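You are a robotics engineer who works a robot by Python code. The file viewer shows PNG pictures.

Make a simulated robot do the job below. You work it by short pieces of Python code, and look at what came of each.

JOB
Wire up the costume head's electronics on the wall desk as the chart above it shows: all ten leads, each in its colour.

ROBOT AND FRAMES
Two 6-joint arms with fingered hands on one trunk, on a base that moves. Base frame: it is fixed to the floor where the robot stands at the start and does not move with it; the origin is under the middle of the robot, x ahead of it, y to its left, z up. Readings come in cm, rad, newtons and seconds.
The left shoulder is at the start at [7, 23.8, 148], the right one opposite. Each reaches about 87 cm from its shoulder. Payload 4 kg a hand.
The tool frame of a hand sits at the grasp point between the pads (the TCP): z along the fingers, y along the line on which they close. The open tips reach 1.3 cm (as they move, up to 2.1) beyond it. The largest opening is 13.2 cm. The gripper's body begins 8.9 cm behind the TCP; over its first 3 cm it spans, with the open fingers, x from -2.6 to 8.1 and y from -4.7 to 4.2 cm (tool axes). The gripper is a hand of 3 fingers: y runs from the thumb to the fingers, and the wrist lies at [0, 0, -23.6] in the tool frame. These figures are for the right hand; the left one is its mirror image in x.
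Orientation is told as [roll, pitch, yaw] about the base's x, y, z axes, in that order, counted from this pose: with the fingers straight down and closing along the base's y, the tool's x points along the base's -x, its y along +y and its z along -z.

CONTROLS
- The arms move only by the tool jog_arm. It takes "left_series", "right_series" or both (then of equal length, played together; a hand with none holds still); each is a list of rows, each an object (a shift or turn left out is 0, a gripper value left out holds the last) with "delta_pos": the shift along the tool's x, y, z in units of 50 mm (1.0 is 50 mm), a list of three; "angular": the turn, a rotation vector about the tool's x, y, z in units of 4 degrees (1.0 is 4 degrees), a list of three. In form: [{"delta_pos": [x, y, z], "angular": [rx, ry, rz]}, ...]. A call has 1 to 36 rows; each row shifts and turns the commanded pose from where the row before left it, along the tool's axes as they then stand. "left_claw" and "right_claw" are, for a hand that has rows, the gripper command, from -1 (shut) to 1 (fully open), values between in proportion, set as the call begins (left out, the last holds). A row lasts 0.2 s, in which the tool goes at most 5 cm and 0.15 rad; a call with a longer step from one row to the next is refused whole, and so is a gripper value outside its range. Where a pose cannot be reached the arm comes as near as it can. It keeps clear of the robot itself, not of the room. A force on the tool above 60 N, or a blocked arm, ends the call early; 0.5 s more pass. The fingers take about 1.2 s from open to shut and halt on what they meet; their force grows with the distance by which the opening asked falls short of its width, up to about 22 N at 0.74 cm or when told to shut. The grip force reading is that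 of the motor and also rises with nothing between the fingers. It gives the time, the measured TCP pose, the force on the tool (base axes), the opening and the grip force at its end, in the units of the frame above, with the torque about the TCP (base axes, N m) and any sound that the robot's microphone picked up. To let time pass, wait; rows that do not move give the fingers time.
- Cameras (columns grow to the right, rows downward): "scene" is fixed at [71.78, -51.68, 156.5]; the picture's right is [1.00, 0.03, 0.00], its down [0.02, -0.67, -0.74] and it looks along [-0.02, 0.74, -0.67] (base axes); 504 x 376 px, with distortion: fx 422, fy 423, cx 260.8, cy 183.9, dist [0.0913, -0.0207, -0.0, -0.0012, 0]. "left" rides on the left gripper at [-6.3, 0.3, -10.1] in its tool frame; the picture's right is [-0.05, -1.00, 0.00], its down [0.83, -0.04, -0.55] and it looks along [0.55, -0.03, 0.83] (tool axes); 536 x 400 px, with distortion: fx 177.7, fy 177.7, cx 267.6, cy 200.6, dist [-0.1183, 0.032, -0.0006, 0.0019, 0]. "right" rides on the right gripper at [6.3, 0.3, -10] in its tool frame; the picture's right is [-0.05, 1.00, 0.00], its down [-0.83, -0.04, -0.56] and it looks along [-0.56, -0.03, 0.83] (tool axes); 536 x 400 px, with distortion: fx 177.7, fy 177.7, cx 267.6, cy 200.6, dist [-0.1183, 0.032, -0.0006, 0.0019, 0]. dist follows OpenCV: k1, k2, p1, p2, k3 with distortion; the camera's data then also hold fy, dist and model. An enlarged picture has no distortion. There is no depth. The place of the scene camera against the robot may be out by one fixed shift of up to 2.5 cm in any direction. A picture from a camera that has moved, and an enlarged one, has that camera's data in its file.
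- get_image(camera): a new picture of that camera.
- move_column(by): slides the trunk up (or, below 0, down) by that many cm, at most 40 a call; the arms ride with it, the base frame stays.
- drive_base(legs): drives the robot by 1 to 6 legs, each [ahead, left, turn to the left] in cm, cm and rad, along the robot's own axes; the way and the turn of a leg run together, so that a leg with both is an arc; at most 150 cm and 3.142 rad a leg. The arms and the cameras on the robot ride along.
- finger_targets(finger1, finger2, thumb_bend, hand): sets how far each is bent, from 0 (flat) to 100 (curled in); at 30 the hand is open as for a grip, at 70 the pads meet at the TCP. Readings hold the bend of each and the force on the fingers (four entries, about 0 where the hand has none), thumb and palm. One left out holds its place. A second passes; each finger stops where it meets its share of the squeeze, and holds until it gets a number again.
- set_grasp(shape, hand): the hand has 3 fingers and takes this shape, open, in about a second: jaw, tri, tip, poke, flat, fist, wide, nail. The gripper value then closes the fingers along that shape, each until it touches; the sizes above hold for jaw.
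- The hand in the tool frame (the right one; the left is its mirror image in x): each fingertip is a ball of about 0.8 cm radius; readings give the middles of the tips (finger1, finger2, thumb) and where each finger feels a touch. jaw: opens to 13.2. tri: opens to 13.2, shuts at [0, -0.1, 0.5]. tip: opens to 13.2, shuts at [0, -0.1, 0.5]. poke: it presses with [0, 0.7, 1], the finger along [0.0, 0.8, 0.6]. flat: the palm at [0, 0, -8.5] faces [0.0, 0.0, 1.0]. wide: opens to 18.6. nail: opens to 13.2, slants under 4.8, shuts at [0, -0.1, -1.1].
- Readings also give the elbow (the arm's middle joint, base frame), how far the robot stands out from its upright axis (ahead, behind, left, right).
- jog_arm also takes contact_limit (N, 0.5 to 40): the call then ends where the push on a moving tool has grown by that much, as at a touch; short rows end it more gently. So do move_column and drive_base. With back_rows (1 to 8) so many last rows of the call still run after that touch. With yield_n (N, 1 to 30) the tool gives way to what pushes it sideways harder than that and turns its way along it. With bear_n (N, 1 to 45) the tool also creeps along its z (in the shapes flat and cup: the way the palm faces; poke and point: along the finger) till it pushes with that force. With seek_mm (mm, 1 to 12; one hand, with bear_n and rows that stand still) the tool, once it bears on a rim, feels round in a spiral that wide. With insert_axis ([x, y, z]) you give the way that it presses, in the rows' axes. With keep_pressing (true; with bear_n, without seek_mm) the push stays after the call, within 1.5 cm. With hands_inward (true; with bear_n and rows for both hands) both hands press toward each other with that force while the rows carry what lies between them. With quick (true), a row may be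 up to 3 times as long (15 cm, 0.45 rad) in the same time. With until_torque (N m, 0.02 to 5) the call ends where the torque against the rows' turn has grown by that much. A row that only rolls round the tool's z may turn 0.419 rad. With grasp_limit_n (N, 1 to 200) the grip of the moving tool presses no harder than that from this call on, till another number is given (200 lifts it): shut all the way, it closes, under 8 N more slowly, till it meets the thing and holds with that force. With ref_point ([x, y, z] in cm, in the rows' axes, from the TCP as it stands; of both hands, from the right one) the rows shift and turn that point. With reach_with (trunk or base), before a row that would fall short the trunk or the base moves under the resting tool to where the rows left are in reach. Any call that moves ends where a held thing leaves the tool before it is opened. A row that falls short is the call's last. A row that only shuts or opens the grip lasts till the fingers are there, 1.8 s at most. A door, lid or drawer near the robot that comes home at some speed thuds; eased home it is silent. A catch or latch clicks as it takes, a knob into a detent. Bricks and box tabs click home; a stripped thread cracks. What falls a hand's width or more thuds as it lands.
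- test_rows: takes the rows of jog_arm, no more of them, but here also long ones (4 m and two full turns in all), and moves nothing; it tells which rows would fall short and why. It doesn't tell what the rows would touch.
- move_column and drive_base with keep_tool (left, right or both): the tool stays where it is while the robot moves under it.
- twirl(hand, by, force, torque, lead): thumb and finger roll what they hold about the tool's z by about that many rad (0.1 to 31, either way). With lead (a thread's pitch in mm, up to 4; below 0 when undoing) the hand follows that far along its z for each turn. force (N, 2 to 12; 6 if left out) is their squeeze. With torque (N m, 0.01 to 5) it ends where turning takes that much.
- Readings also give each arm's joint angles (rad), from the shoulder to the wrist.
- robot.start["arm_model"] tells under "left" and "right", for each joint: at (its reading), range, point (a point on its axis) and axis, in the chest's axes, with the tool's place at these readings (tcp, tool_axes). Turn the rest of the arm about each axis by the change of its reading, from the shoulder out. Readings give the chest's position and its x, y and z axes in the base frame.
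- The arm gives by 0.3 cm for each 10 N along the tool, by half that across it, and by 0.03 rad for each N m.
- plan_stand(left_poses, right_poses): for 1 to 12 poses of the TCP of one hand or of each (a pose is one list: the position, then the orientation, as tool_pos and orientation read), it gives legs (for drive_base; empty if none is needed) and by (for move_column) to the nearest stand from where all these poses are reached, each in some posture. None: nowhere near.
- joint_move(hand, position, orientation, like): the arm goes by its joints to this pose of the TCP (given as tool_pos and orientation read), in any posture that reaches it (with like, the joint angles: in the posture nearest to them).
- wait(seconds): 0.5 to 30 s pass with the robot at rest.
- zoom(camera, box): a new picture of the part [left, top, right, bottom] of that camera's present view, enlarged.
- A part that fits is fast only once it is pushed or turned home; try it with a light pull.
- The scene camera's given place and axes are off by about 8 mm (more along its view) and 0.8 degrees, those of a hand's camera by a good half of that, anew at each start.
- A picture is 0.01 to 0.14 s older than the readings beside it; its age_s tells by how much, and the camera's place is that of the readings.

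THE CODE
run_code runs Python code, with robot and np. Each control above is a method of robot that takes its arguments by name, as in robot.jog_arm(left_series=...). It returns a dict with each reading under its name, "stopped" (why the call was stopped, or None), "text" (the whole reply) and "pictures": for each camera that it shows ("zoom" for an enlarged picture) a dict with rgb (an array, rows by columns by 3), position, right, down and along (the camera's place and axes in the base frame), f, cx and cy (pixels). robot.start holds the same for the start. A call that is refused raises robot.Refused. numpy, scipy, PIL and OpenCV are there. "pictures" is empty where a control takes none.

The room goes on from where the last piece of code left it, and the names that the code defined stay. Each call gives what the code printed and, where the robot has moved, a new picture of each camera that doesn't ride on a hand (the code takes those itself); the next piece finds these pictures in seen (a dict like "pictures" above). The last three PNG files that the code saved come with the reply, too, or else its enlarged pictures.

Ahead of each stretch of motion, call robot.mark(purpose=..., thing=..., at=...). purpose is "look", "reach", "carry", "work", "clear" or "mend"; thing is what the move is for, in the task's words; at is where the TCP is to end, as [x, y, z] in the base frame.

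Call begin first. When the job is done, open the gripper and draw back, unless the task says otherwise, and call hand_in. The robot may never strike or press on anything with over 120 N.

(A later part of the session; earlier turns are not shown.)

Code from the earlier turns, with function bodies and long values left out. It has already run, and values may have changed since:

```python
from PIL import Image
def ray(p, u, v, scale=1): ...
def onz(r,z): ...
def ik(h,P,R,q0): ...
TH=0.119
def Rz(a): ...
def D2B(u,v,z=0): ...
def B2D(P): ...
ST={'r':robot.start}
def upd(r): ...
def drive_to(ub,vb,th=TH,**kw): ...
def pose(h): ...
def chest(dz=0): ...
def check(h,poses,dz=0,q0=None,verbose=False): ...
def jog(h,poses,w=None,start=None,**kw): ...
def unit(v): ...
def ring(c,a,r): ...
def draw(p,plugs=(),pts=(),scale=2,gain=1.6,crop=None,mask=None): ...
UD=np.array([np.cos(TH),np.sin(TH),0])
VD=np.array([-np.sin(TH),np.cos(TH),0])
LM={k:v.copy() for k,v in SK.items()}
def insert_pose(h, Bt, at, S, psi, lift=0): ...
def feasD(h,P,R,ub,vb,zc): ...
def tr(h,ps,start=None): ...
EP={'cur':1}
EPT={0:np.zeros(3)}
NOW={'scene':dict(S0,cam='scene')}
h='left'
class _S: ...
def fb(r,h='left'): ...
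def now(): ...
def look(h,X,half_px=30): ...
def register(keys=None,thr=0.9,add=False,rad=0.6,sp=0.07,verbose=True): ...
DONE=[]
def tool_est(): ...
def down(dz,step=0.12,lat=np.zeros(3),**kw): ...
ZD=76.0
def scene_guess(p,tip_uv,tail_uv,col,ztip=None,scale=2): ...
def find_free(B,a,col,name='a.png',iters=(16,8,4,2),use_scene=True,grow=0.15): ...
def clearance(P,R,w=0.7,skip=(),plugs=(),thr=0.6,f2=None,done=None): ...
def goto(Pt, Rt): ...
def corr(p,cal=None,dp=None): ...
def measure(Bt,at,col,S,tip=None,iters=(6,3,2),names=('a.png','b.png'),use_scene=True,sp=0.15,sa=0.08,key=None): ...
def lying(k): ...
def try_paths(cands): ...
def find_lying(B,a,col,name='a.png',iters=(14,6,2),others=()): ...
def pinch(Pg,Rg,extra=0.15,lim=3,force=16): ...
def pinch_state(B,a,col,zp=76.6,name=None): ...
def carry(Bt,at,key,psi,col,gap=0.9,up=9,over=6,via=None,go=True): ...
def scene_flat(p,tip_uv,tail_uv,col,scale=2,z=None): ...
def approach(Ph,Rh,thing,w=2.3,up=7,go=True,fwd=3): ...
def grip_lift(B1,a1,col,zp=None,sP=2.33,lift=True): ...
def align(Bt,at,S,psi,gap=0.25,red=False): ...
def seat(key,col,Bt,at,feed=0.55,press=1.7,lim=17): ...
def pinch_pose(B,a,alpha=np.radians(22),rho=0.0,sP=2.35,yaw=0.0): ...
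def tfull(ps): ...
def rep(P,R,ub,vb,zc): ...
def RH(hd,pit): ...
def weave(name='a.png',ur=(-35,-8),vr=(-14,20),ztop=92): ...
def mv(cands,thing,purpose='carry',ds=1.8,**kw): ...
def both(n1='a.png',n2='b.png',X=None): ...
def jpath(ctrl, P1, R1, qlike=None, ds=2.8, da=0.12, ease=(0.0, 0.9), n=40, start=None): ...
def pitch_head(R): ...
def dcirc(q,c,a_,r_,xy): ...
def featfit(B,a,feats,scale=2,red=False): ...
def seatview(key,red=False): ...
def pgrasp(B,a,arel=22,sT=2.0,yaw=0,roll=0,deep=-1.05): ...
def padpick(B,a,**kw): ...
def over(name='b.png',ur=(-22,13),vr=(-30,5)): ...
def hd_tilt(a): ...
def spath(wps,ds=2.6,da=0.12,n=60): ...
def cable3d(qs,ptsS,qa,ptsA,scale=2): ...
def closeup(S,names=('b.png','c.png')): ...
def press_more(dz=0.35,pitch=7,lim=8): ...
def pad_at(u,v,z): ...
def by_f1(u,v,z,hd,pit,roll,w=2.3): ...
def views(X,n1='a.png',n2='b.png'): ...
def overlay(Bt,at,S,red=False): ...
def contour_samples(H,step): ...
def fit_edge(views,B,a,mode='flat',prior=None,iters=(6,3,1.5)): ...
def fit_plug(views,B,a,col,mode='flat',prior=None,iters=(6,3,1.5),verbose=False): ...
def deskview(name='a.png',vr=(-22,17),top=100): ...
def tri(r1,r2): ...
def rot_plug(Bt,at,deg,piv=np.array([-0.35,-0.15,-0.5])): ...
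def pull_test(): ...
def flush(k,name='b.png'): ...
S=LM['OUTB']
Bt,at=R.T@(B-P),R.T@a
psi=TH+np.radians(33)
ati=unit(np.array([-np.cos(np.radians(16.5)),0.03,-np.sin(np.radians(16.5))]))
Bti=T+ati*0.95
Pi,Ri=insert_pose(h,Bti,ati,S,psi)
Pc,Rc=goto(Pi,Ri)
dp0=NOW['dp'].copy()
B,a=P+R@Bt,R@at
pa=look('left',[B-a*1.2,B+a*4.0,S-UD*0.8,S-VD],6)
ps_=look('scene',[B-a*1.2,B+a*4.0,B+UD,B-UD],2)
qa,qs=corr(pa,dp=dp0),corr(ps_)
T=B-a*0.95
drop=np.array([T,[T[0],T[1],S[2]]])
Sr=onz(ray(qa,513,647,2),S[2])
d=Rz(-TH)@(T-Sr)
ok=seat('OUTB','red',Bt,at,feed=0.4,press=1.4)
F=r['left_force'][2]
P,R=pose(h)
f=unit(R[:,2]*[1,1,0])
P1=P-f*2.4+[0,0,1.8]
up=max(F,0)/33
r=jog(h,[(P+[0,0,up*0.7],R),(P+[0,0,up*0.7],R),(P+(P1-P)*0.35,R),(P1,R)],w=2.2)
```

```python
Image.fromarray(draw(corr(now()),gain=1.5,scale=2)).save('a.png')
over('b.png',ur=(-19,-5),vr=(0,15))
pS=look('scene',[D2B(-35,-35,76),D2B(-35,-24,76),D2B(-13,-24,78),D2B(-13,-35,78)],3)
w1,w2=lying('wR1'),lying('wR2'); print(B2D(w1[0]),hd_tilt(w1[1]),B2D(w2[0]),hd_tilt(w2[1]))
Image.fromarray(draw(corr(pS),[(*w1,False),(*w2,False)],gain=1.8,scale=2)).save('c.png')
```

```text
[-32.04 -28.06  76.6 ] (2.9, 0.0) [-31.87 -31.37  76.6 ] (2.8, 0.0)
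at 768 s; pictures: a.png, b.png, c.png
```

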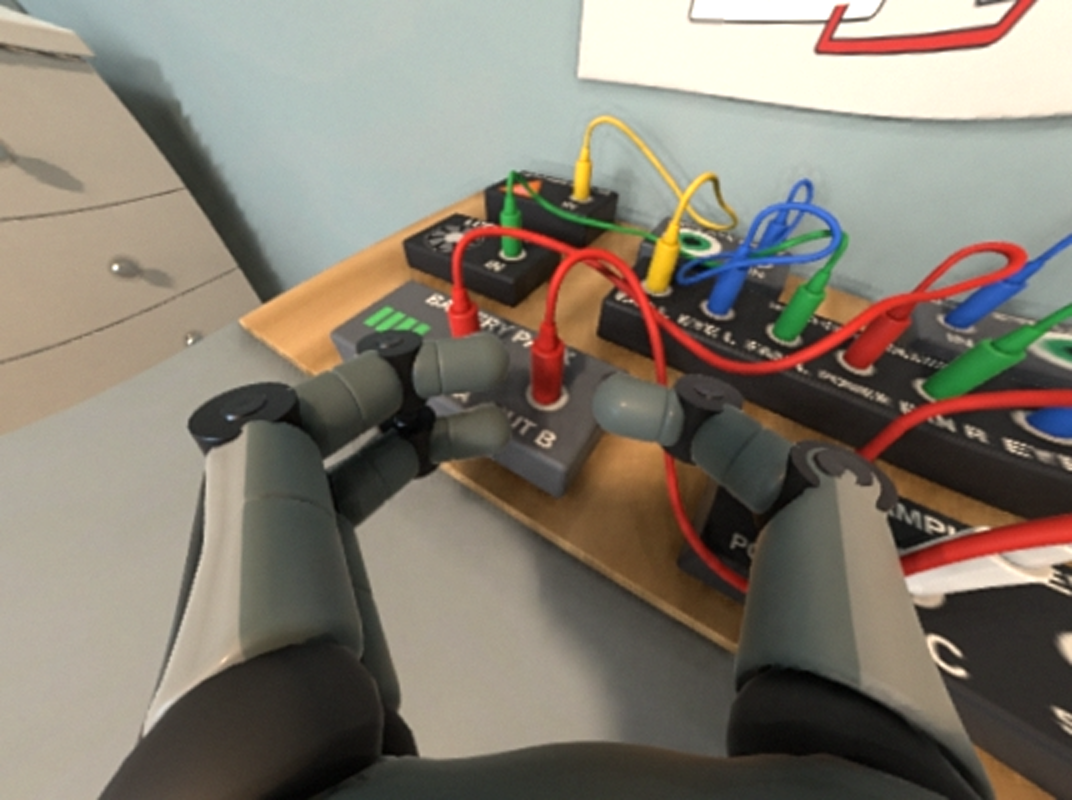

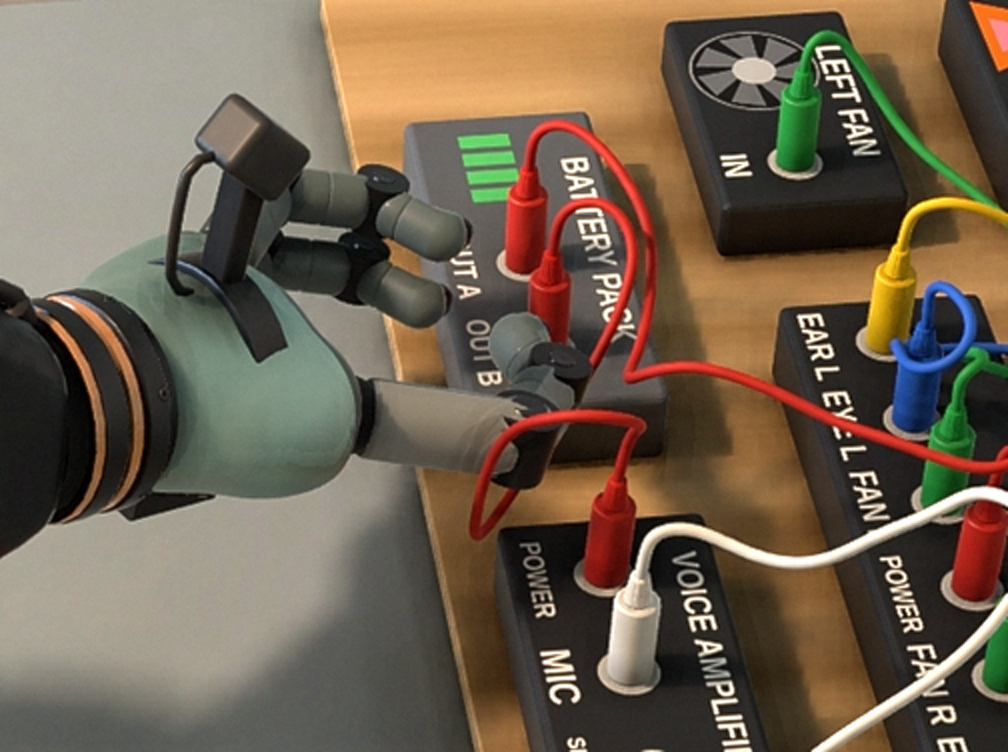

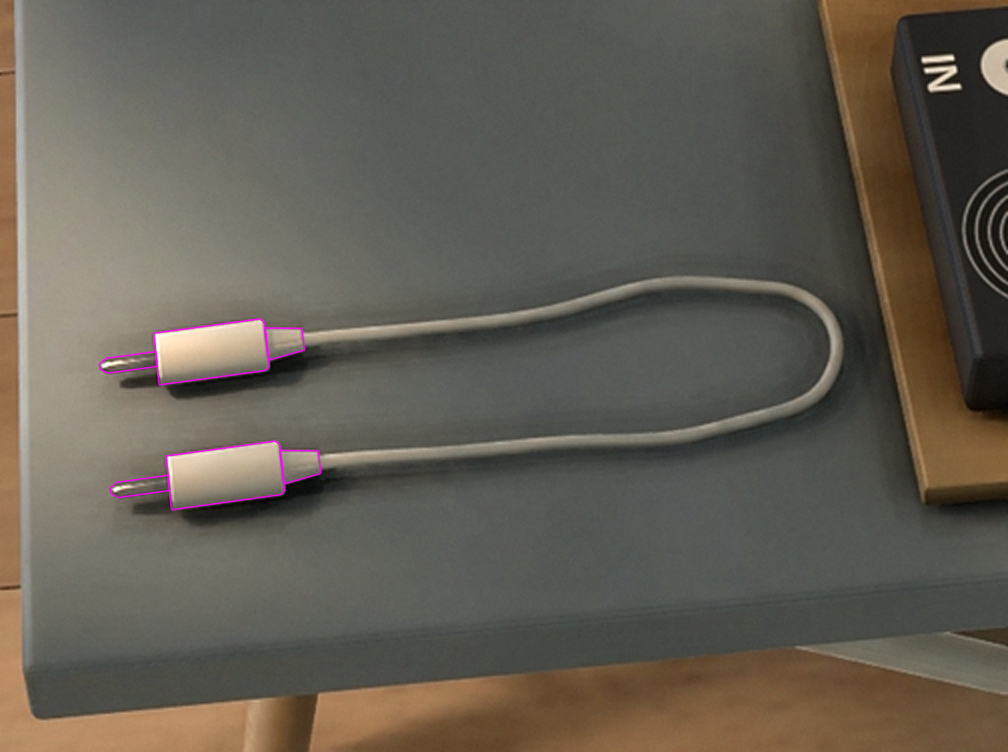

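```python
B,a=w1
for al in (17,19):
  for rho in (0,-3,-5,-8):
    Pg,Rg,_,_=pinch_pose(B,a,alpha=np.radians(al),rho=np.radians(rho),sP=2.33); Pg=Pg-[0,0,0.3]
    print(al,rho,clearance(Pg,Rg,2.3,plugs=[('w2',w2)],thr=1),clearance(Pg,Rg,2.1,plugs=[('w2',w2)],thr=1))
Pg,Rg,_,_=pinch_pose(B,a,alpha=np.radians(18),rho=np.radians(-5),sP=2.33)
Bn=np.array([1.82,-0.2,0.15]); an=unit(np.array([-0.945,0.02,-0.32]))
for vb in (-48,-51,-54):
    print(vb,[(z_,s[0][[0,1,3,5]].round(2).tolist(),round(float(s[1]),1)) for z_ in (132,135,138,141) for s in [feasD(h,Pg+[0,0,3],Rg,-61.2,vb,z_)]])
    for k,ps_ in (('AMPS',22),('AMPS',28),('SPK',0),('SPK',15)):
        Pi,Ri=insert_pose(h,Bn,an,LM[k],TH+np.radians(ps_),lift=-0.6); o=[]
        for z_ in (129,126,123):
            c=D2B(-61.2,vb,z_); C=Rz(TH); s=ik(h,C.T@(Pi-c),C.T@Ri,[-0.3,0.5,0,1.5,-0.7,-0.4,2.5]); o.append((z_,s[0][[1,4,5,6]].round(2).tolist(),round(float(s[1]),2)))
        print('    ',k,ps_,o,clearance(Pi+[0,0,0.6],Ri,2.3,thr=1.2) if vb==-48 else '')
```

```text
17 0 {'desk': -0.0, 'pw2': -0.46} {'desk': -0.0, 'pw2': -0.43}
17 -3 {'desk': -0.08, 'pw2': -0.3} {'desk': -0.08, 'pw2': -0.26}
17 -5 {'desk': -0.14, 'pw2': -0.18} {'desk': -0.13, 'pw2': -0.15}
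17 -8 {'desk': -0.21, 'pw2': -0.02} {'desk': -0.2, 'pw2': 0.01}
19 0 {'desk': -0.04, 'pw2': -0.46} {'desk': -0.04, 'pw2': -0.42}
19 -3 {'desk': -0.12, 'pw2': -0.29} {'desk': -0.11, 'pw2': -0.26}
19 -5 {'desk': -0.17, 'pw2': -0.18} {'desk': -0.16, 'pw2': -0.15}
19 -8 {'desk': -0.25, 'pw2': -0.01} {'desk': -0.24, 'pw2': 0.02}
-48 [(132, [-0.12, -0.05, 1.84, -2.01], 0.6), (135, [-0.11, -0.04, 1.74, -1.94], 0.0), (138, [-0.1, -0.04, 1.64, -1.85], 0.0), (141, [-0.08, -0.04, 1.52, -1.75], 0.0)]
     AMPS 22 [(129, [0.31, -1.01, -0.39, 2.99], 0.0), (126, [0.35, -0.83, -0.45, 2.83], 0.0), (123, [0.4, -0.7, -0.52, 2.73], 0.0)] {'amp': 0.2, 'pAMPM': 0.67, 'pMIC': 0.57}
     AMPS 28 [(129, [0.25, -1.05, -0.49, 2.99], 0.0), (126, [0.28, -0.9, -0.55, 2.85], 0.0), (123, [0.32, -0.78, -0.61, 2.74], 0.0)] {'amp': 0.2, 'pAMPM': 0.94, 'pMIC': -0.05}
     SPK 0 [(129, [0.02, 0.0, -0.12, 1.57], 0.0), (126, [0.02, -0.0, -0.21, 1.58], 0.0), (123, [0.03, -0.0, -0.3, 1.58], 0.0)] {'MIC': 0.69, 'SPK': 0.21}
     SPK 15 [(129, [-0.16, -1.26, -0.26, 2.72], 0.0), (126, [-0.18, -0.98, -0.29, 2.41], 0.0), (123, [-0.2, -0.77, -0.35, 2.17], 0.0)] {'MIC': 0.86, 'SPK': 0.21}
-51 [(132, [-0.12, 0.07, 1.84, -2.01], 0.5), (135, [-0.11, 0.06, 1.74, -1.94], 0.0), (138, [-0.1, 0.05, 1.63, -1.85], 0.0), (141, [-0.08, 0.05, 1.52, -1.75], 0.0)]
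     AMPS 22 [(129, [0.4, -0.94, -0.38, 3.0], 0.29), (126, [0.44, -0.82, -0.43, 2.92], 0.0), (123, [0.5, -0.69, -0.51, 2.83], 0.0)] 
     AMPS 28 [(129, [0.33, -0.98, -0.48, 3.0], 0.22), (126, [0.37, -0.86, -0.54, 2.91], 0.0), (123, [0.42, -0.74, -0.61, 2.82], 0.0)] 
     SPK 0 [(129, [0.12, -0.01, -0.11, 1.67], 0.0), (126, [0.13, -0.02, -0.2, 1.7], 0.0), (123, [0.15, -0.03, -0.29, 1.73], 0.0)] 
     SPK 15 [(129, [-0.06, -1.14, -0.27, 2.7], 0.0), (126, [-0.07, -0.89, -0.32, 2.43], 0.0), (123, [-0.08, -0.71, -0.38, 2.23], 0.0)] 
-54 [(132, [-0.11, 0.18, 1.82, -2.01], 0.1), (135, [-0.11, 0.16, 1.73, -1.93], 0.0), (138, [-0.1, 0.14, 1.63, -1.84], 0.0), (141, [-0.08, 0.13, 1.51, -1.74], 0.0)]
     AMPS 22 [(129, [0.48, -0.86, -0.37, 3.0], 0.68), (126, [0.53, -0.81, -0.41, 3.0], 0.04), (123, [0.59, -0.68, -0.48, 2.93], 0.0)] 
     AMPS 28 [(129, [0.41, -0.89, -0.47, 3.0], 0.57), (126, [0.46, -0.83, -0.52, 2.98], 0.0), (123, [0.52, -0.71, -0.59, 2.9], 0.0)] 
     SPK 0 [(129, [0.21, -0.02, -0.1, 1.78], 0.0), (126, [0.24, -0.04, -0.19, 1.83], 0.0), (123, [0.27, -0.05, -0.27, 1.87], 0.0)] 
     SPK 15 [(129, [0.03, -1.06, -0.28, 2.71], 0.0), (126, [0.04, -0.83, -0.34, 2.47], 0.0), (123, [0.04, -0.67, -0.41, 2.3], 0.0)]
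at 768 s; pictures: none, as the robot has not moved
```

```python
B,a=w1; Pg,Rg,_,_=pinch_pose(B,a,alpha=np.radians(16),rho=np.radians(-6),sP=2.33)
robot.mark(purpose='reach',thing='white speaker lead, left plug',at=Pg.tolist())
r=upd(robot.move_column(by=136-chest()[0][2])); fb(r)
r=drive_to(-61.3,-50.5); fb(r)
x,y,hd=ST['r']['robot x, y, heading']; print(B2D(np.array([x,y,0]))[:2],hd-TH,chest()[0])
EPT[EP['cur']]=np.zeros(3); EP['cur']+=1
register(add=True,rad=0.9,sp=0.5)
P,R=pose(h); Ph=Pg+[0,0,3.0]
cands=[spath([(D2B(-17,-10,95),RH(22,48)),(D2B(-24,-21,88.5),RH(10,82)),(D2B(-28.8,-26.8,83),None),(Ph,Rg)],ds=3.2,da=0.14),
       spath([(D2B(-15,-10,94),RH(20,50)),(D2B(-22,-20,87),RH(6,84)),(D2B(-28,-26,82),None),(Ph,Rg)],ds=3.2,da=0.14)]
for c in cands: print(len(c),check(h,c),tr(h,c+[(Pg-[0,0,0.5],Rg)]))
over('b.png',ur=(-20,3),vr=(-16,20))
```

```text
t 770.4 stop None P [77.73, 35.03, 99.86] F [1.3, -0.5, 0.2] w 2.28 gf 0.1 bend [69.0, 69.0, 53.0] ff [0.0, 0.0, 0.0, 0.0, 0.1, 0.0] tips [[-1.23, 1.89, -1.1], [1.24, 1.95, -1.07], [-0.02, -2.09, -1.21]] touch None
t 772.2 stop None P [78.73, 23.27, 100.13] F [0.1, 0.0, -0.7] w 2.28 gf 0.0 bend [69.0, 69.0, 53.0] ff [0.1, 0.0, 0.1, 0.1, 0.0, 0.1] tips [[-1.23, 1.89, -1.1], [1.24, 1.95, -1.07], [-0.02, -2.09, -1.21]] touch None
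[-61.92 -51.02] -0.001114986934248538 [ 35.85 -32.26 135.82]
reg {'AMPS': [0.04, -0.03]} dp [-0.04  0.03 -0.01]
13 (np.float64(0.0), np.float64(0.123), np.float64(0.21), array([-0.12,  0.07,  0.  ,  1.73,  0.2 , -1.88,  1.64])) every row is in reach
14 (np.float64(0.0), np.float64(0.126), np.float64(0.21), array([-0.12,  0.07,  0.  ,  1.73,  0.2 , -1.88,  1.64])) every row is in reach
at 772 s; pictures: scene, b.png
```

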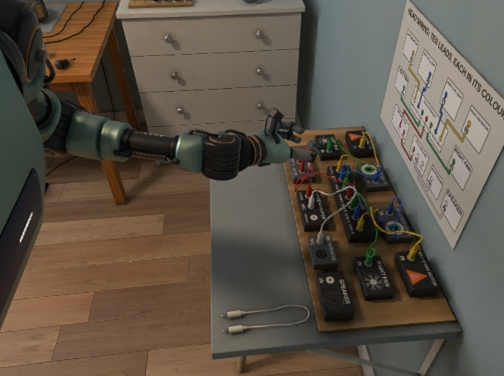

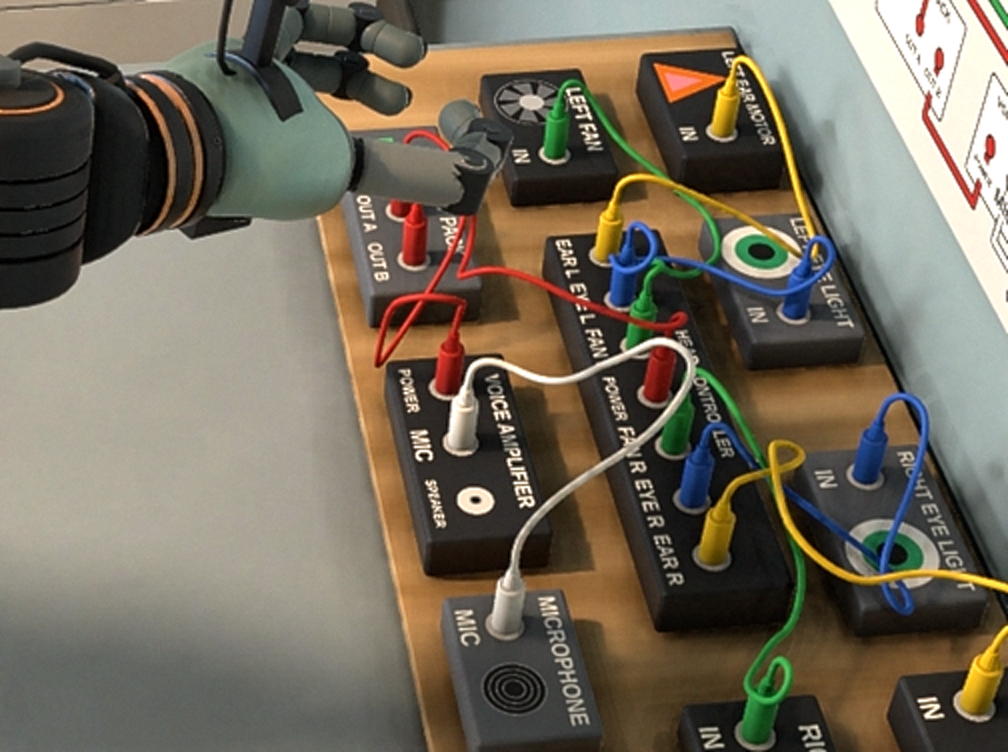

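```python
r=jog(h,cands[0]); fb(r)
register(add=False,sp=0.15)
w1b,w2b=find_lying(*w1,'white',others=[('white',w2)],iters=(10,5,2))
```

```text
t 775.7 stop None P [64.06, -5.09, 79.22] F [-0.4, 0.4, -1.1] w 2.28 gf 0.1 bend [69.0, 69.0, 53.0] ff [0.0, 0.0, 0.0, 0.1, 0.0, 0.0] tips [[-1.23, 1.89, -1.1], [1.24, 1.95, -1.07], [-0.02, -2.09, -1.21]] touch None
reg {} dp [0. 0. 0.]
white [-31.88 -28.2   76.6 ] moved [ 0.15 -0.14] heading 3.0 e 0.10
white [-31.72 -31.51  76.6 ] moved [ 0.15 -0.14] heading 2.8 e 0.13
at 776 s; pictures: scene, a.png
```

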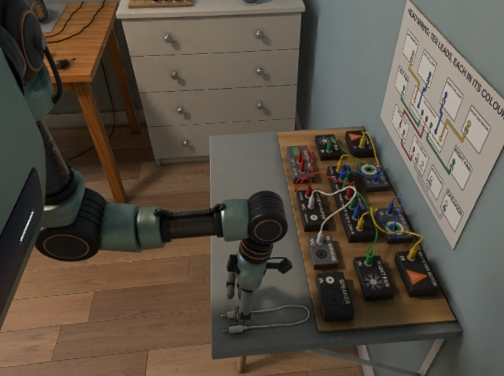

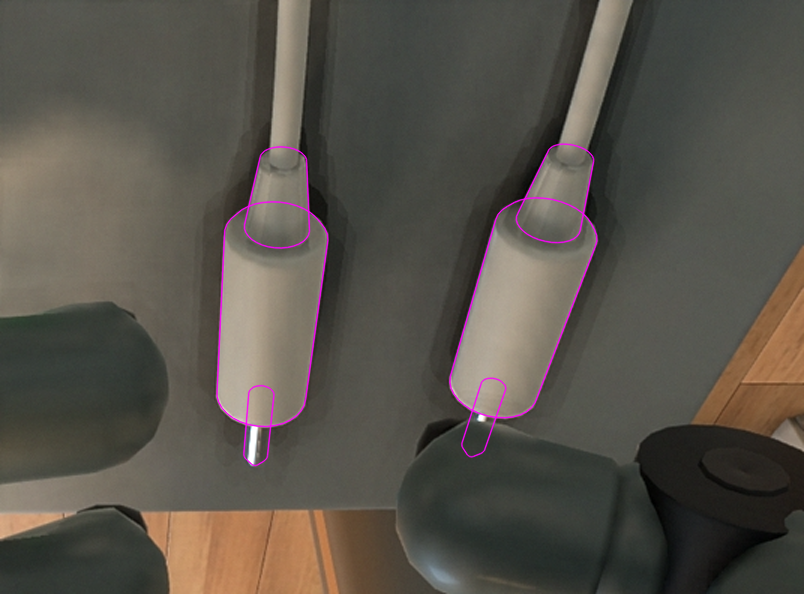

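```python
B,a=w1b
Pg,Rg,Bt,at=pinch_pose(B,a,alpha=np.radians(16),rho=np.radians(-6),sP=2.33)
Pg=Pg+np.cross([0,0,1.],a)*0.1
r=pinch(Pg,Rg,extra=0.55,lim=2.5)
B1,a1,s_,l_=pinch_state(B,a,'white',name='b.png')
views([B-a*1.5,B+a*4,w2b[0]+a*4],'a.png','c.png')
```

```text
t 779.0 stop stopped in row 13 (left hand): the force on the tool changed by as much as was asked; the commanded pose now lies on the row's line, as far along as the tool got P [63.8, -5.41, 76.34] F [0.0, 1.3, 1.2] w 2.23 gf 0.0 bend [69.0, 69.0, 53.0] ff [0.8, 0.0, 0.0, 0.0, 0.6, 0.0] tips [[-1.23, 1.89, -1.1], [1.24, 1.95, -1.07], [-0.03, -2.05, -1.22]] touch [[-1.65, 2.19, -0.35], None, [-0.25, -3.39, -0.7]]
  >> ["stopped in row 13 (left hand): the force on the tool changed by as much as was asked; the commanded pose now lies on the row's line, as far along as the tool got"]
pose err [-0.18 -0.08 -0.08]
white [-31.98 -28.17  76.6 ] moved [-0.1   0.03] heading 3.1 e 0.10
pinch at s 2.22 lat 0.12 dz -0.17
at 779 s; pictures: scene, b.png, a.png, c.png
```

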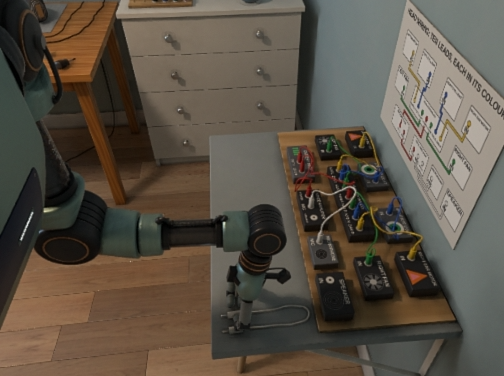

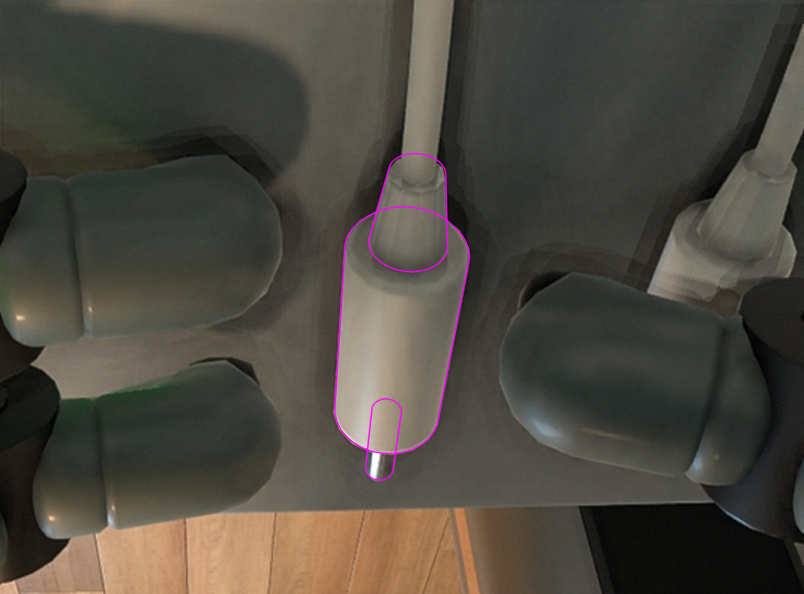

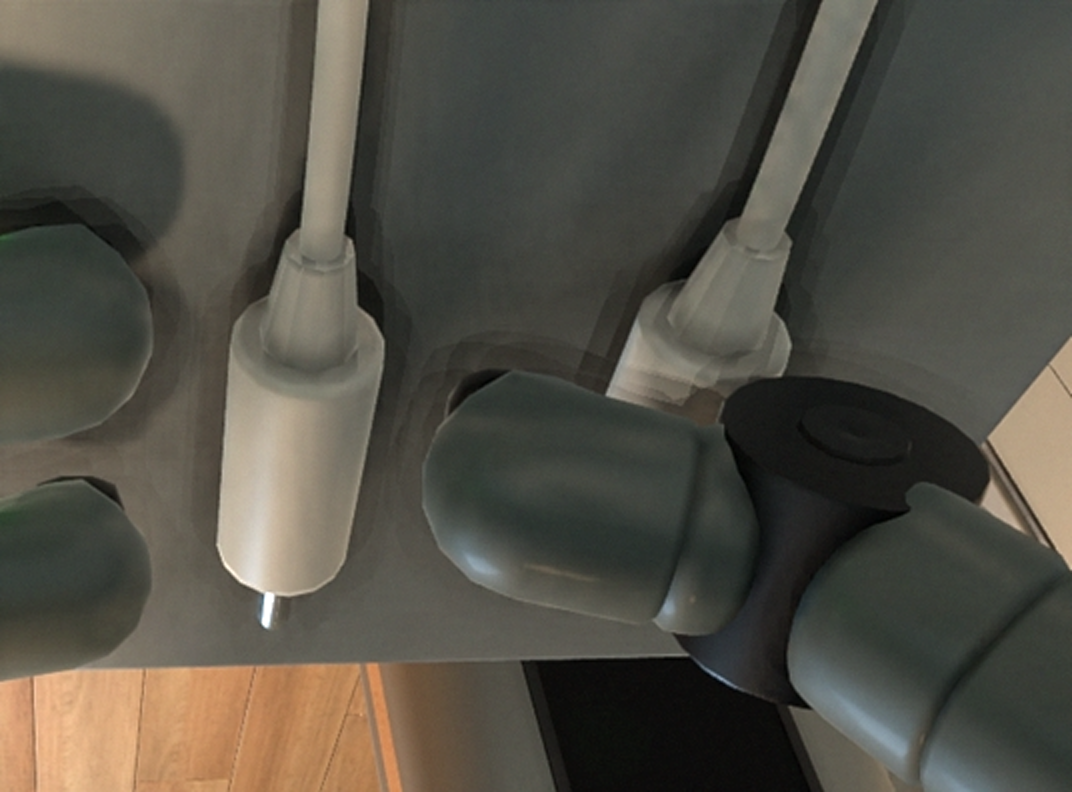

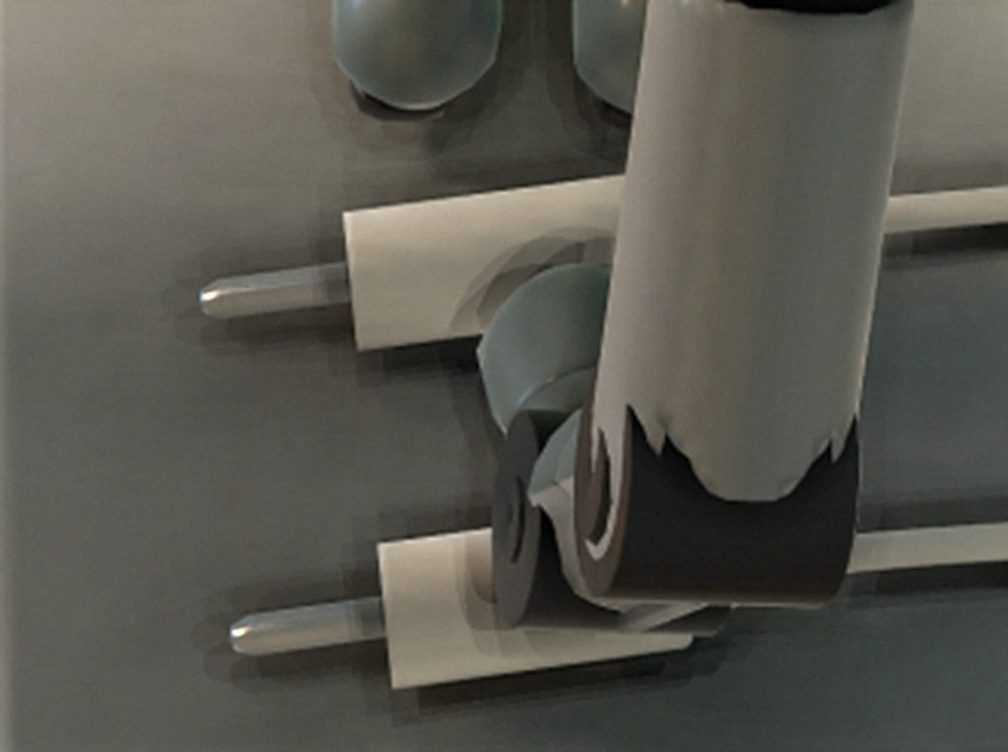

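```python
P,R=pose(h); Pn=P+a1*0.07-np.cross([0,0,1.],a1)*0.05
r=jog(h,[(Pn-[0,0,z],R) for z in (0.04,0.1,0.17,0.2)],w=0,grasp_limit_n=14); fb(r)
P,R=pose(h); r=jog(h,[(P+[0,0,z],R) for z in (0.3,0.9,1.7,2.6)]); fb(r)
P,R=tool_est(); Bt=np.array([1.75,-0.2,0.25]); at=unit(np.array([-0.92,0,-0.38]))
B2,a2=find_free(P+R@Bt,R@at,'white',iters=(10,6,3,2))
P,R=tool_est(); Bt,at=R.T@(B2-P),R.T@a2; print('tool',Bt,at)
```

```text
t 780.6 stop None P [63.85, -5.45, 76.3] F [-0.1, 0.9, 4.8] w 0.51 gf 13.9 bend [74.0, 74.0, 58.0] ff [7.4, 7.0, 0.0, 0.0, 13.1, 0.0] tips [[-1.22, 0.97, -1.06], [1.16, 1.06, -1.06], [0.04, -1.34, -1.14]] touch [[-0.85, 0.57, -0.4], [0.71, 0.48, -0.41], [0.05, -0.7, -0.41]]
t 781.8 stop None P [64.01, -5.46, 78.74] F [-0.1, -0.2, 0.0] w 0.44 gf 14.0 bend [73.0, 74.0, 58.0] ff [6.0, 6.1, 0.1, 0.0, 12.2, 0.1] tips [[-1.25, 1.01, -1.0], [1.16, 1.06, -1.06], [0.04, -1.34, -1.14]] touch [[-0.77, 0.51, -0.4], [0.66, 0.46, -0.24], [-0.03, -0.7, -0.38]]
plug [-31.98 -28.2   78.95] heading 0.9 tilt 4.4 tip z 78.84 e 0.10
tool [ 1.71 -0.12  0.24] [-0.94 -0.04 -0.35]
at 782 s; pictures: scene, a.png
```

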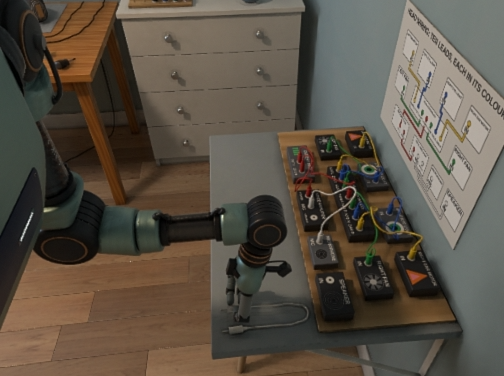

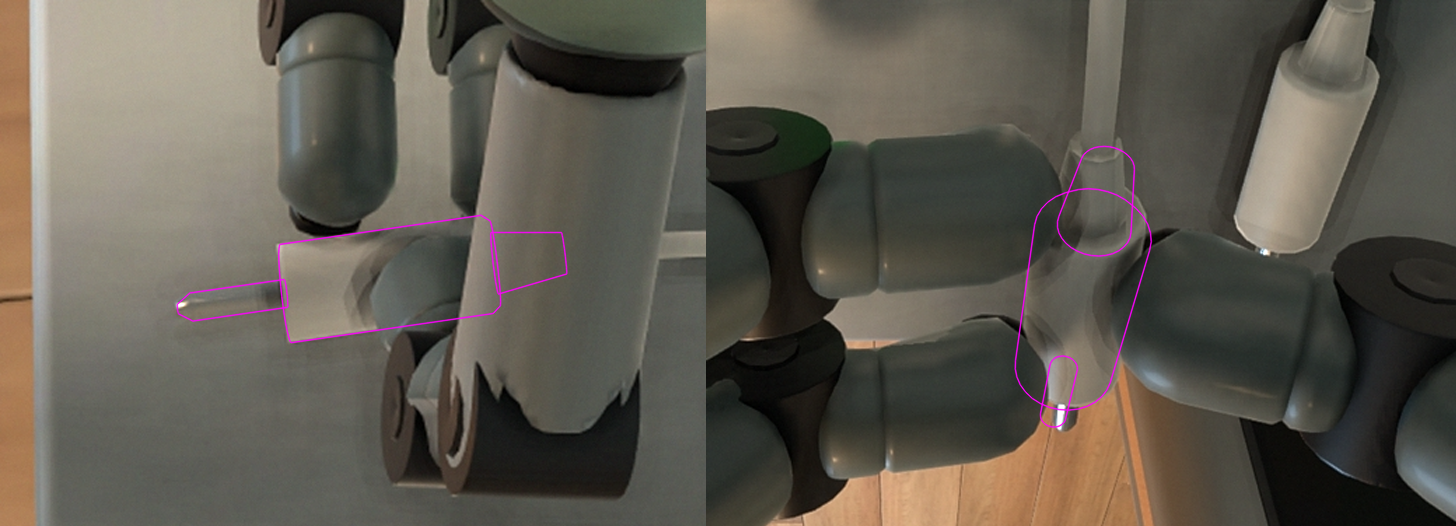

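```python
Btp=np.array([1.72,-0.2,0.35]); atp=unit(np.array([-0.92,0.02,-0.39]))
ps_=21; psi=TH+np.radians(ps_)
Pi,Ri=insert_pose(h,Btp,atp,LM['AMPS'],psi,lift=1.4+1.1); print(clearance(Pi-[0,0,2.5],Ri,2.3,thr=1.2))
Pm=D2B(-17,-10,96.3)
cands=[spath([(D2B(-28,-26.5,84),RH(4,98)),(D2B(-23,-19,91.5),RH(12,66)),(Pm,RH(21,32))],ds=3.0,da=0.14)]
print(len(cands[0]),check(h,cands[0]))
ps=try_paths(cands)
if ps:
    robot.mark(purpose='carry',thing='white speaker lead, plug to amplifier SPEAKER',at=(Pi-[0,0,2.5]).tolist())
    r=jog(h,ps); fb(r)
    r=upd(robot.move_column(by=-9.5)); fb(r)
    register(add=True,rad=0.7,sp=0.2)
    Bt,at=measure(Btp,atp,'white',LM['AMPS'],iters=(10,6,3,2),sp=0.25,sa=0.12)
    over('c.png',ur=(-34,3),vr=(-34,5)); Image.fromarray(draw(corr(now()),gain=1.5,scale=2)).save('b.png')
```

```text
{'amp': 0.22, 'pAMPM': 0.6, 'pMIC': 0.71}
11 (np.float64(0.0), np.float64(0.087), np.float64(0.17), array([-0.56,  0.67,  0.  ,  2.19, -0.3 , -0.86,  2.66]))
t 784.6 stop None P [74.57, 14.15, 96.31] F [-0.6, 1.1, -0.9] w 0.05 gf 6.2 bend [73.0, 78.0, 88.0] ff [10.4, 0.0, 0.0, 0.1, 10.1, 0.0] tips [[-1.14, 1.14, -0.93], [1.23, 0.21, -1.36], [0.04, -1.1, -1.14]] touch [[-0.71, 0.76, -0.31], None, [-0.38, -0.44, -0.43]]
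t 786.4 stop None P [74.63, 14.09, 86.8] F [-0.2, -0.4, -0.5] w 0.05 gf 6.2 bend [73.0, 76.0, 87.0] ff [6.8, 0.0, 0.0, 0.1, 6.2, 0.0] tips [[-1.17, 1.01, -1.07], [1.2, 0.38, -1.21], [0.07, -1.05, -1.2]] touch [[-0.7, 0.52, -0.35], None, [-0.37, -0.71, -0.4]]
reg {'AMPS': [0.16, 0.01], 'SPK': [0.15, 0.04]} dp [-0.15 -0.03  0.01]
pin tip - socket (u,v,z) [-7.99 -4.37  4.15] axis [0.13 0.   0.99] e 0.18 tool [ 1.71 -0.03  0.59] [-0.9  -0.05 -0.43]
at 786 s; pictures: scene, a.png, c.png, b.png
```

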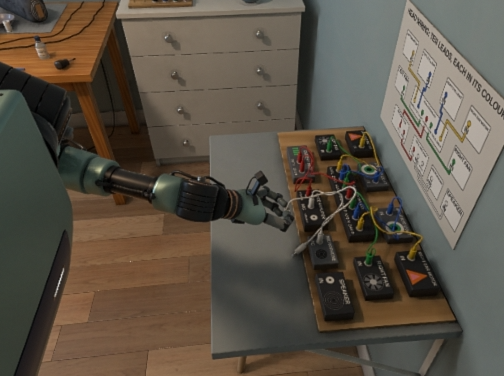

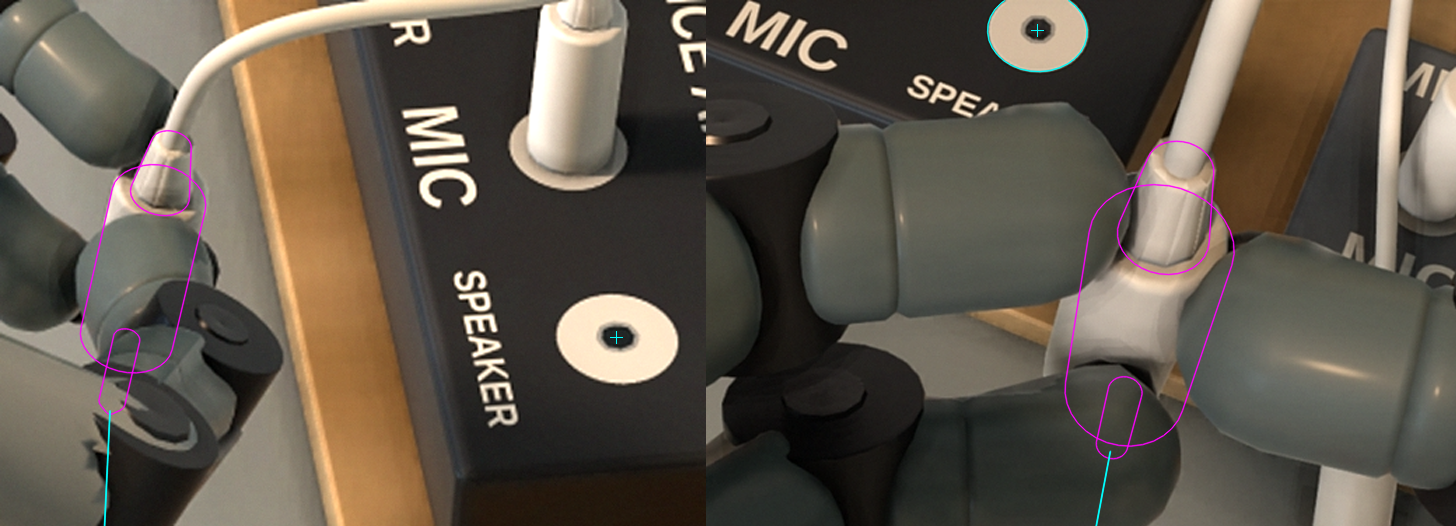

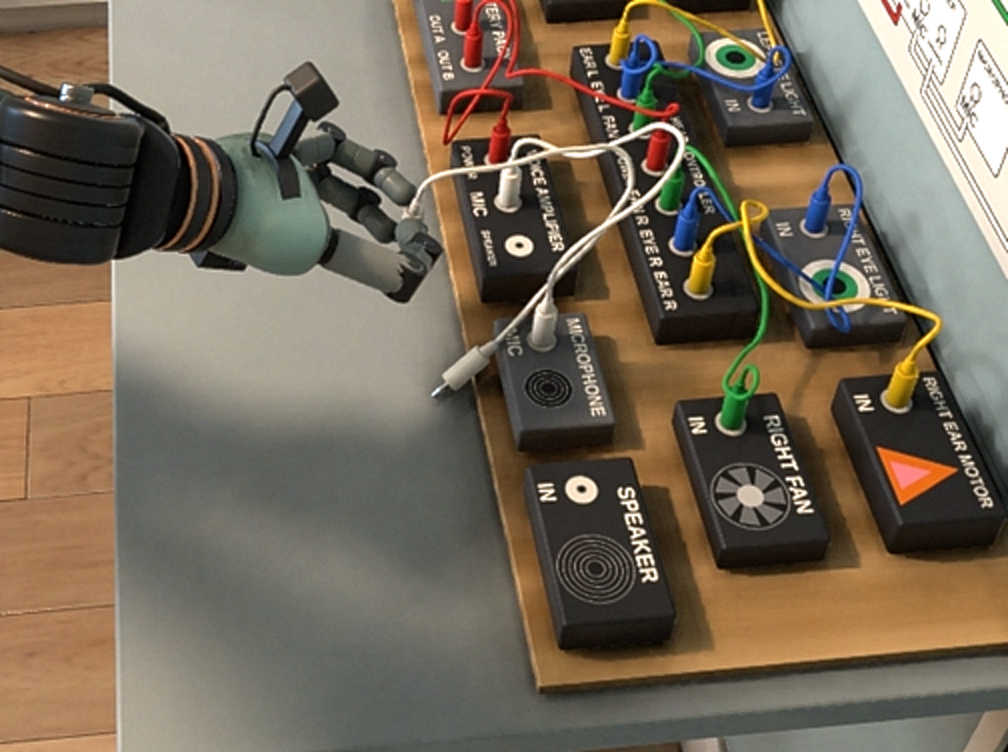

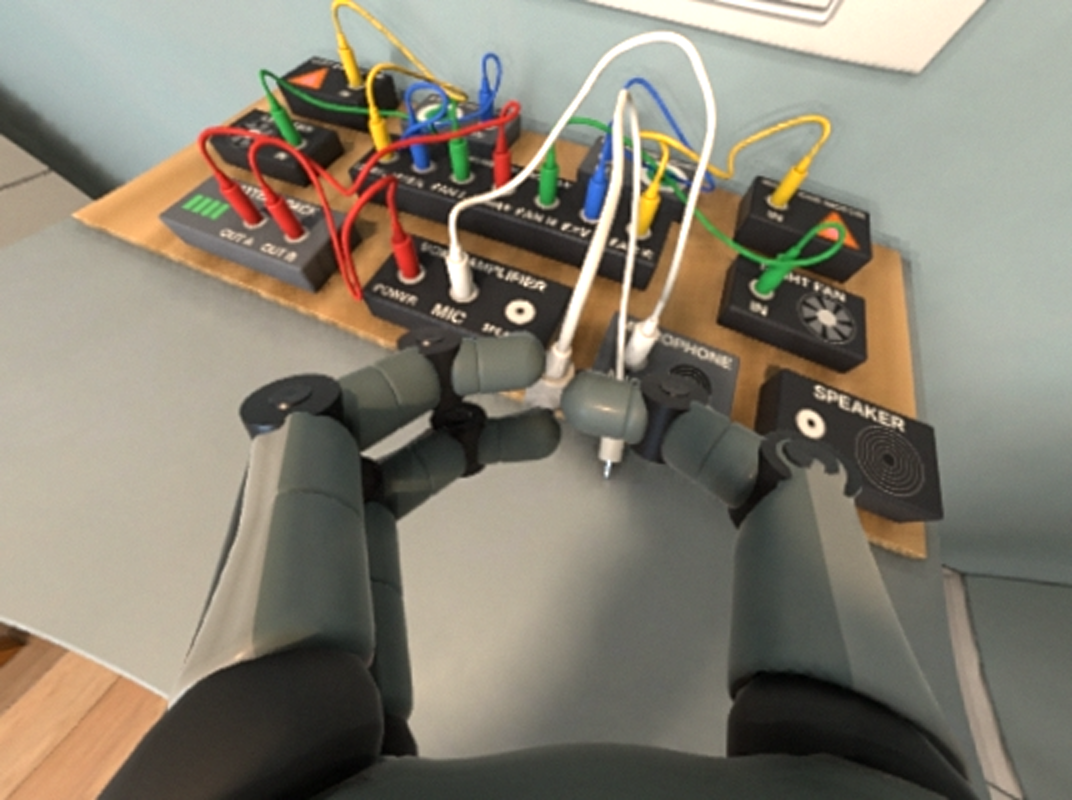

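```python
pT=look('scene',[D2B(-20,-18,76),D2B(-20,-8,76),D2B(-8,-8,84),D2B(-8,-18,80)],3); Image.fromarray(draw(corr(pT),gain=2.0,scale=2)).save('a.png')
pa=look('left',[D2B(-19,-17,76),D2B(-12,-12,81),D2B(-1,-5,90),D2B(-10,-2,84)],6); Image.fromarray(draw(corr(pa,dp=NOW['dp']),gain=1.5,scale=2)).save('b.png')
pU=look('scene',[D2B(-18,-16,78),D2B(-18,-4,90),D2B(2,0,90),D2B(2,-14,80)],3); Image.fromarray(draw(corr(pU),gain=2.0,scale=2)).save('c.png')
```

```text
at 786 s; pictures: a.png, b.png, c.png
```

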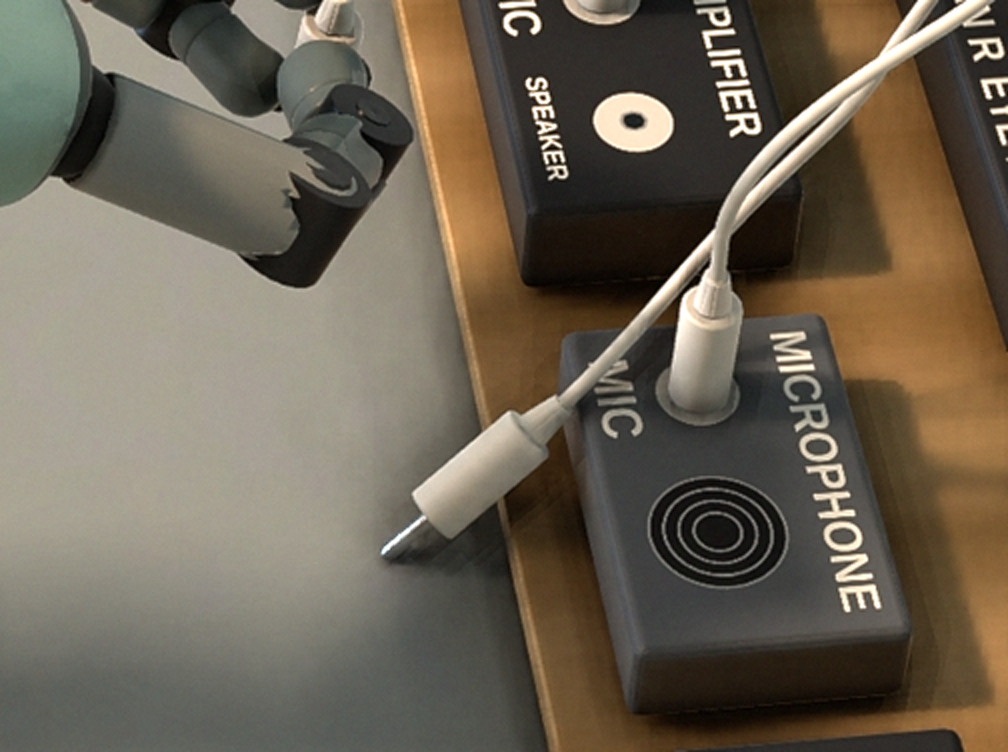

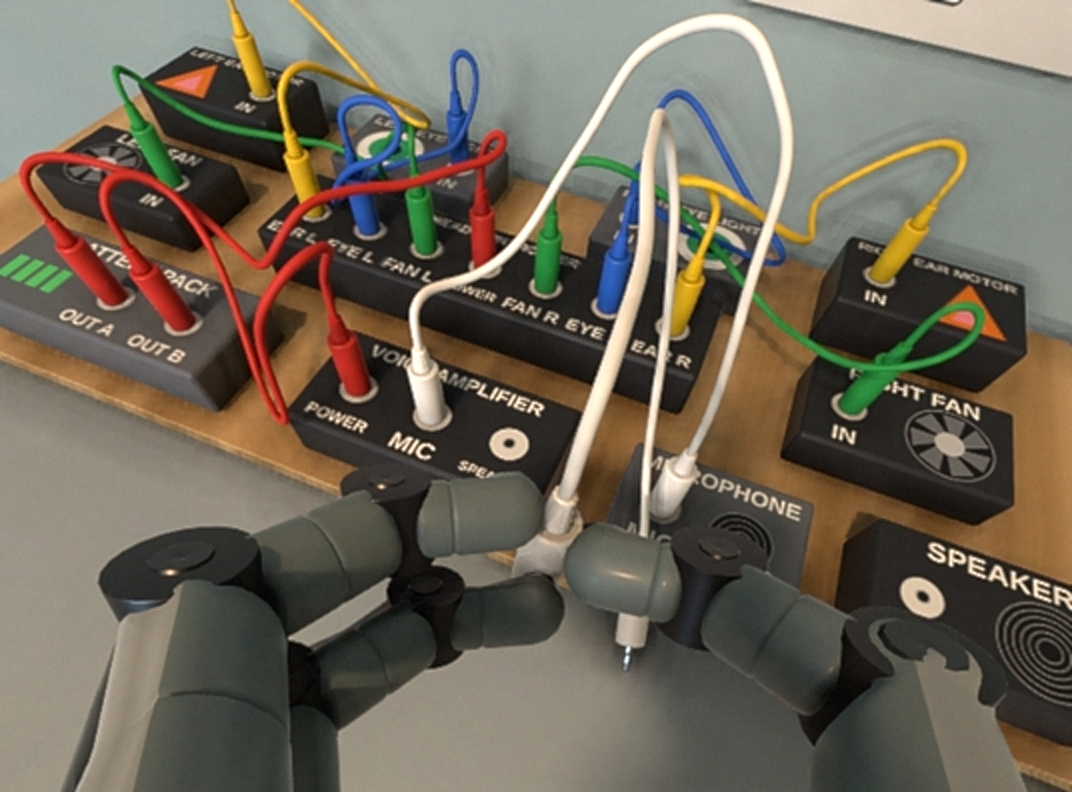

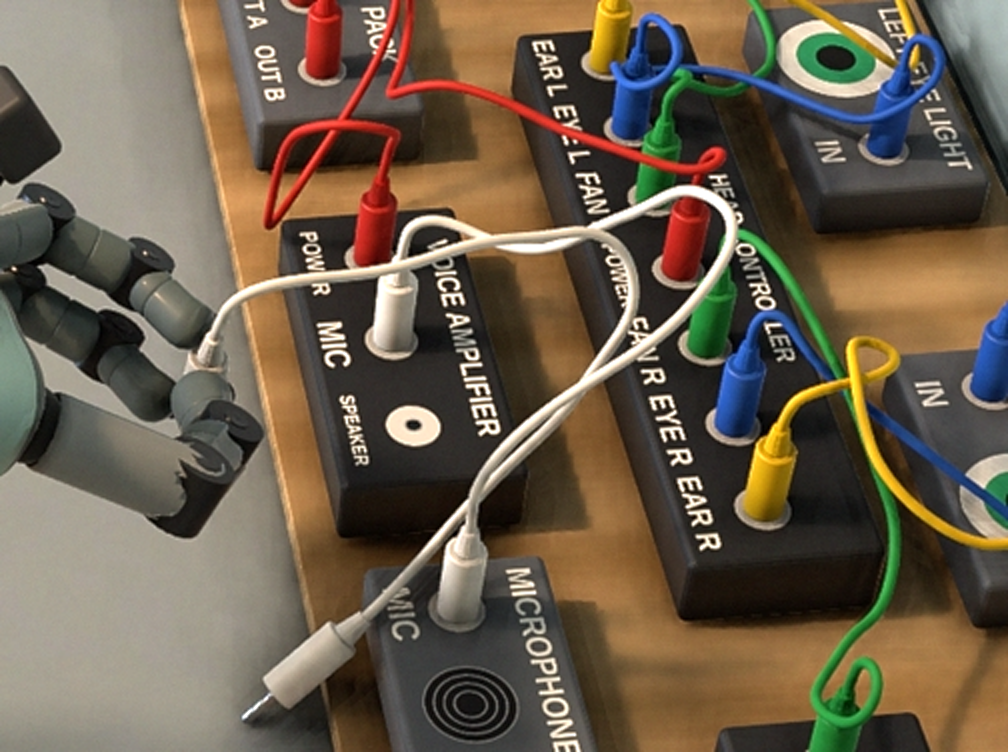

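```python
tw=scene_guess(pT,(383,556),(566,402),'white',ztip=ZD+0.1)[0]; print(B2D(tw[0]),hd_tilt(tw[1]))
P,R=tool_est(); B,a=P+R@[1.4,0,0.8],R@unit(np.array([-0.8,-0.1,-0.6]))
pa=look('left',[B-a*1.6,B+a*4.2,B+VD,B-VD],6); ps_=look('scene',[B-a*1.6,B+a*4.2,B+UD,B-UD],2); qa,qs=corr(pa,dp=NOW['dp']),corr(ps_)
Image.fromarray(draw(qa,gain=1.6,scale=2)).save('a.png'); Image.fromarray(draw(qs,gain=2.0,scale=2)).save('b.png')
```

```text
[-15.47 -13.82  76.92] (18.3, 36.1)
at 786 s; pictures: a.png, b.png
```

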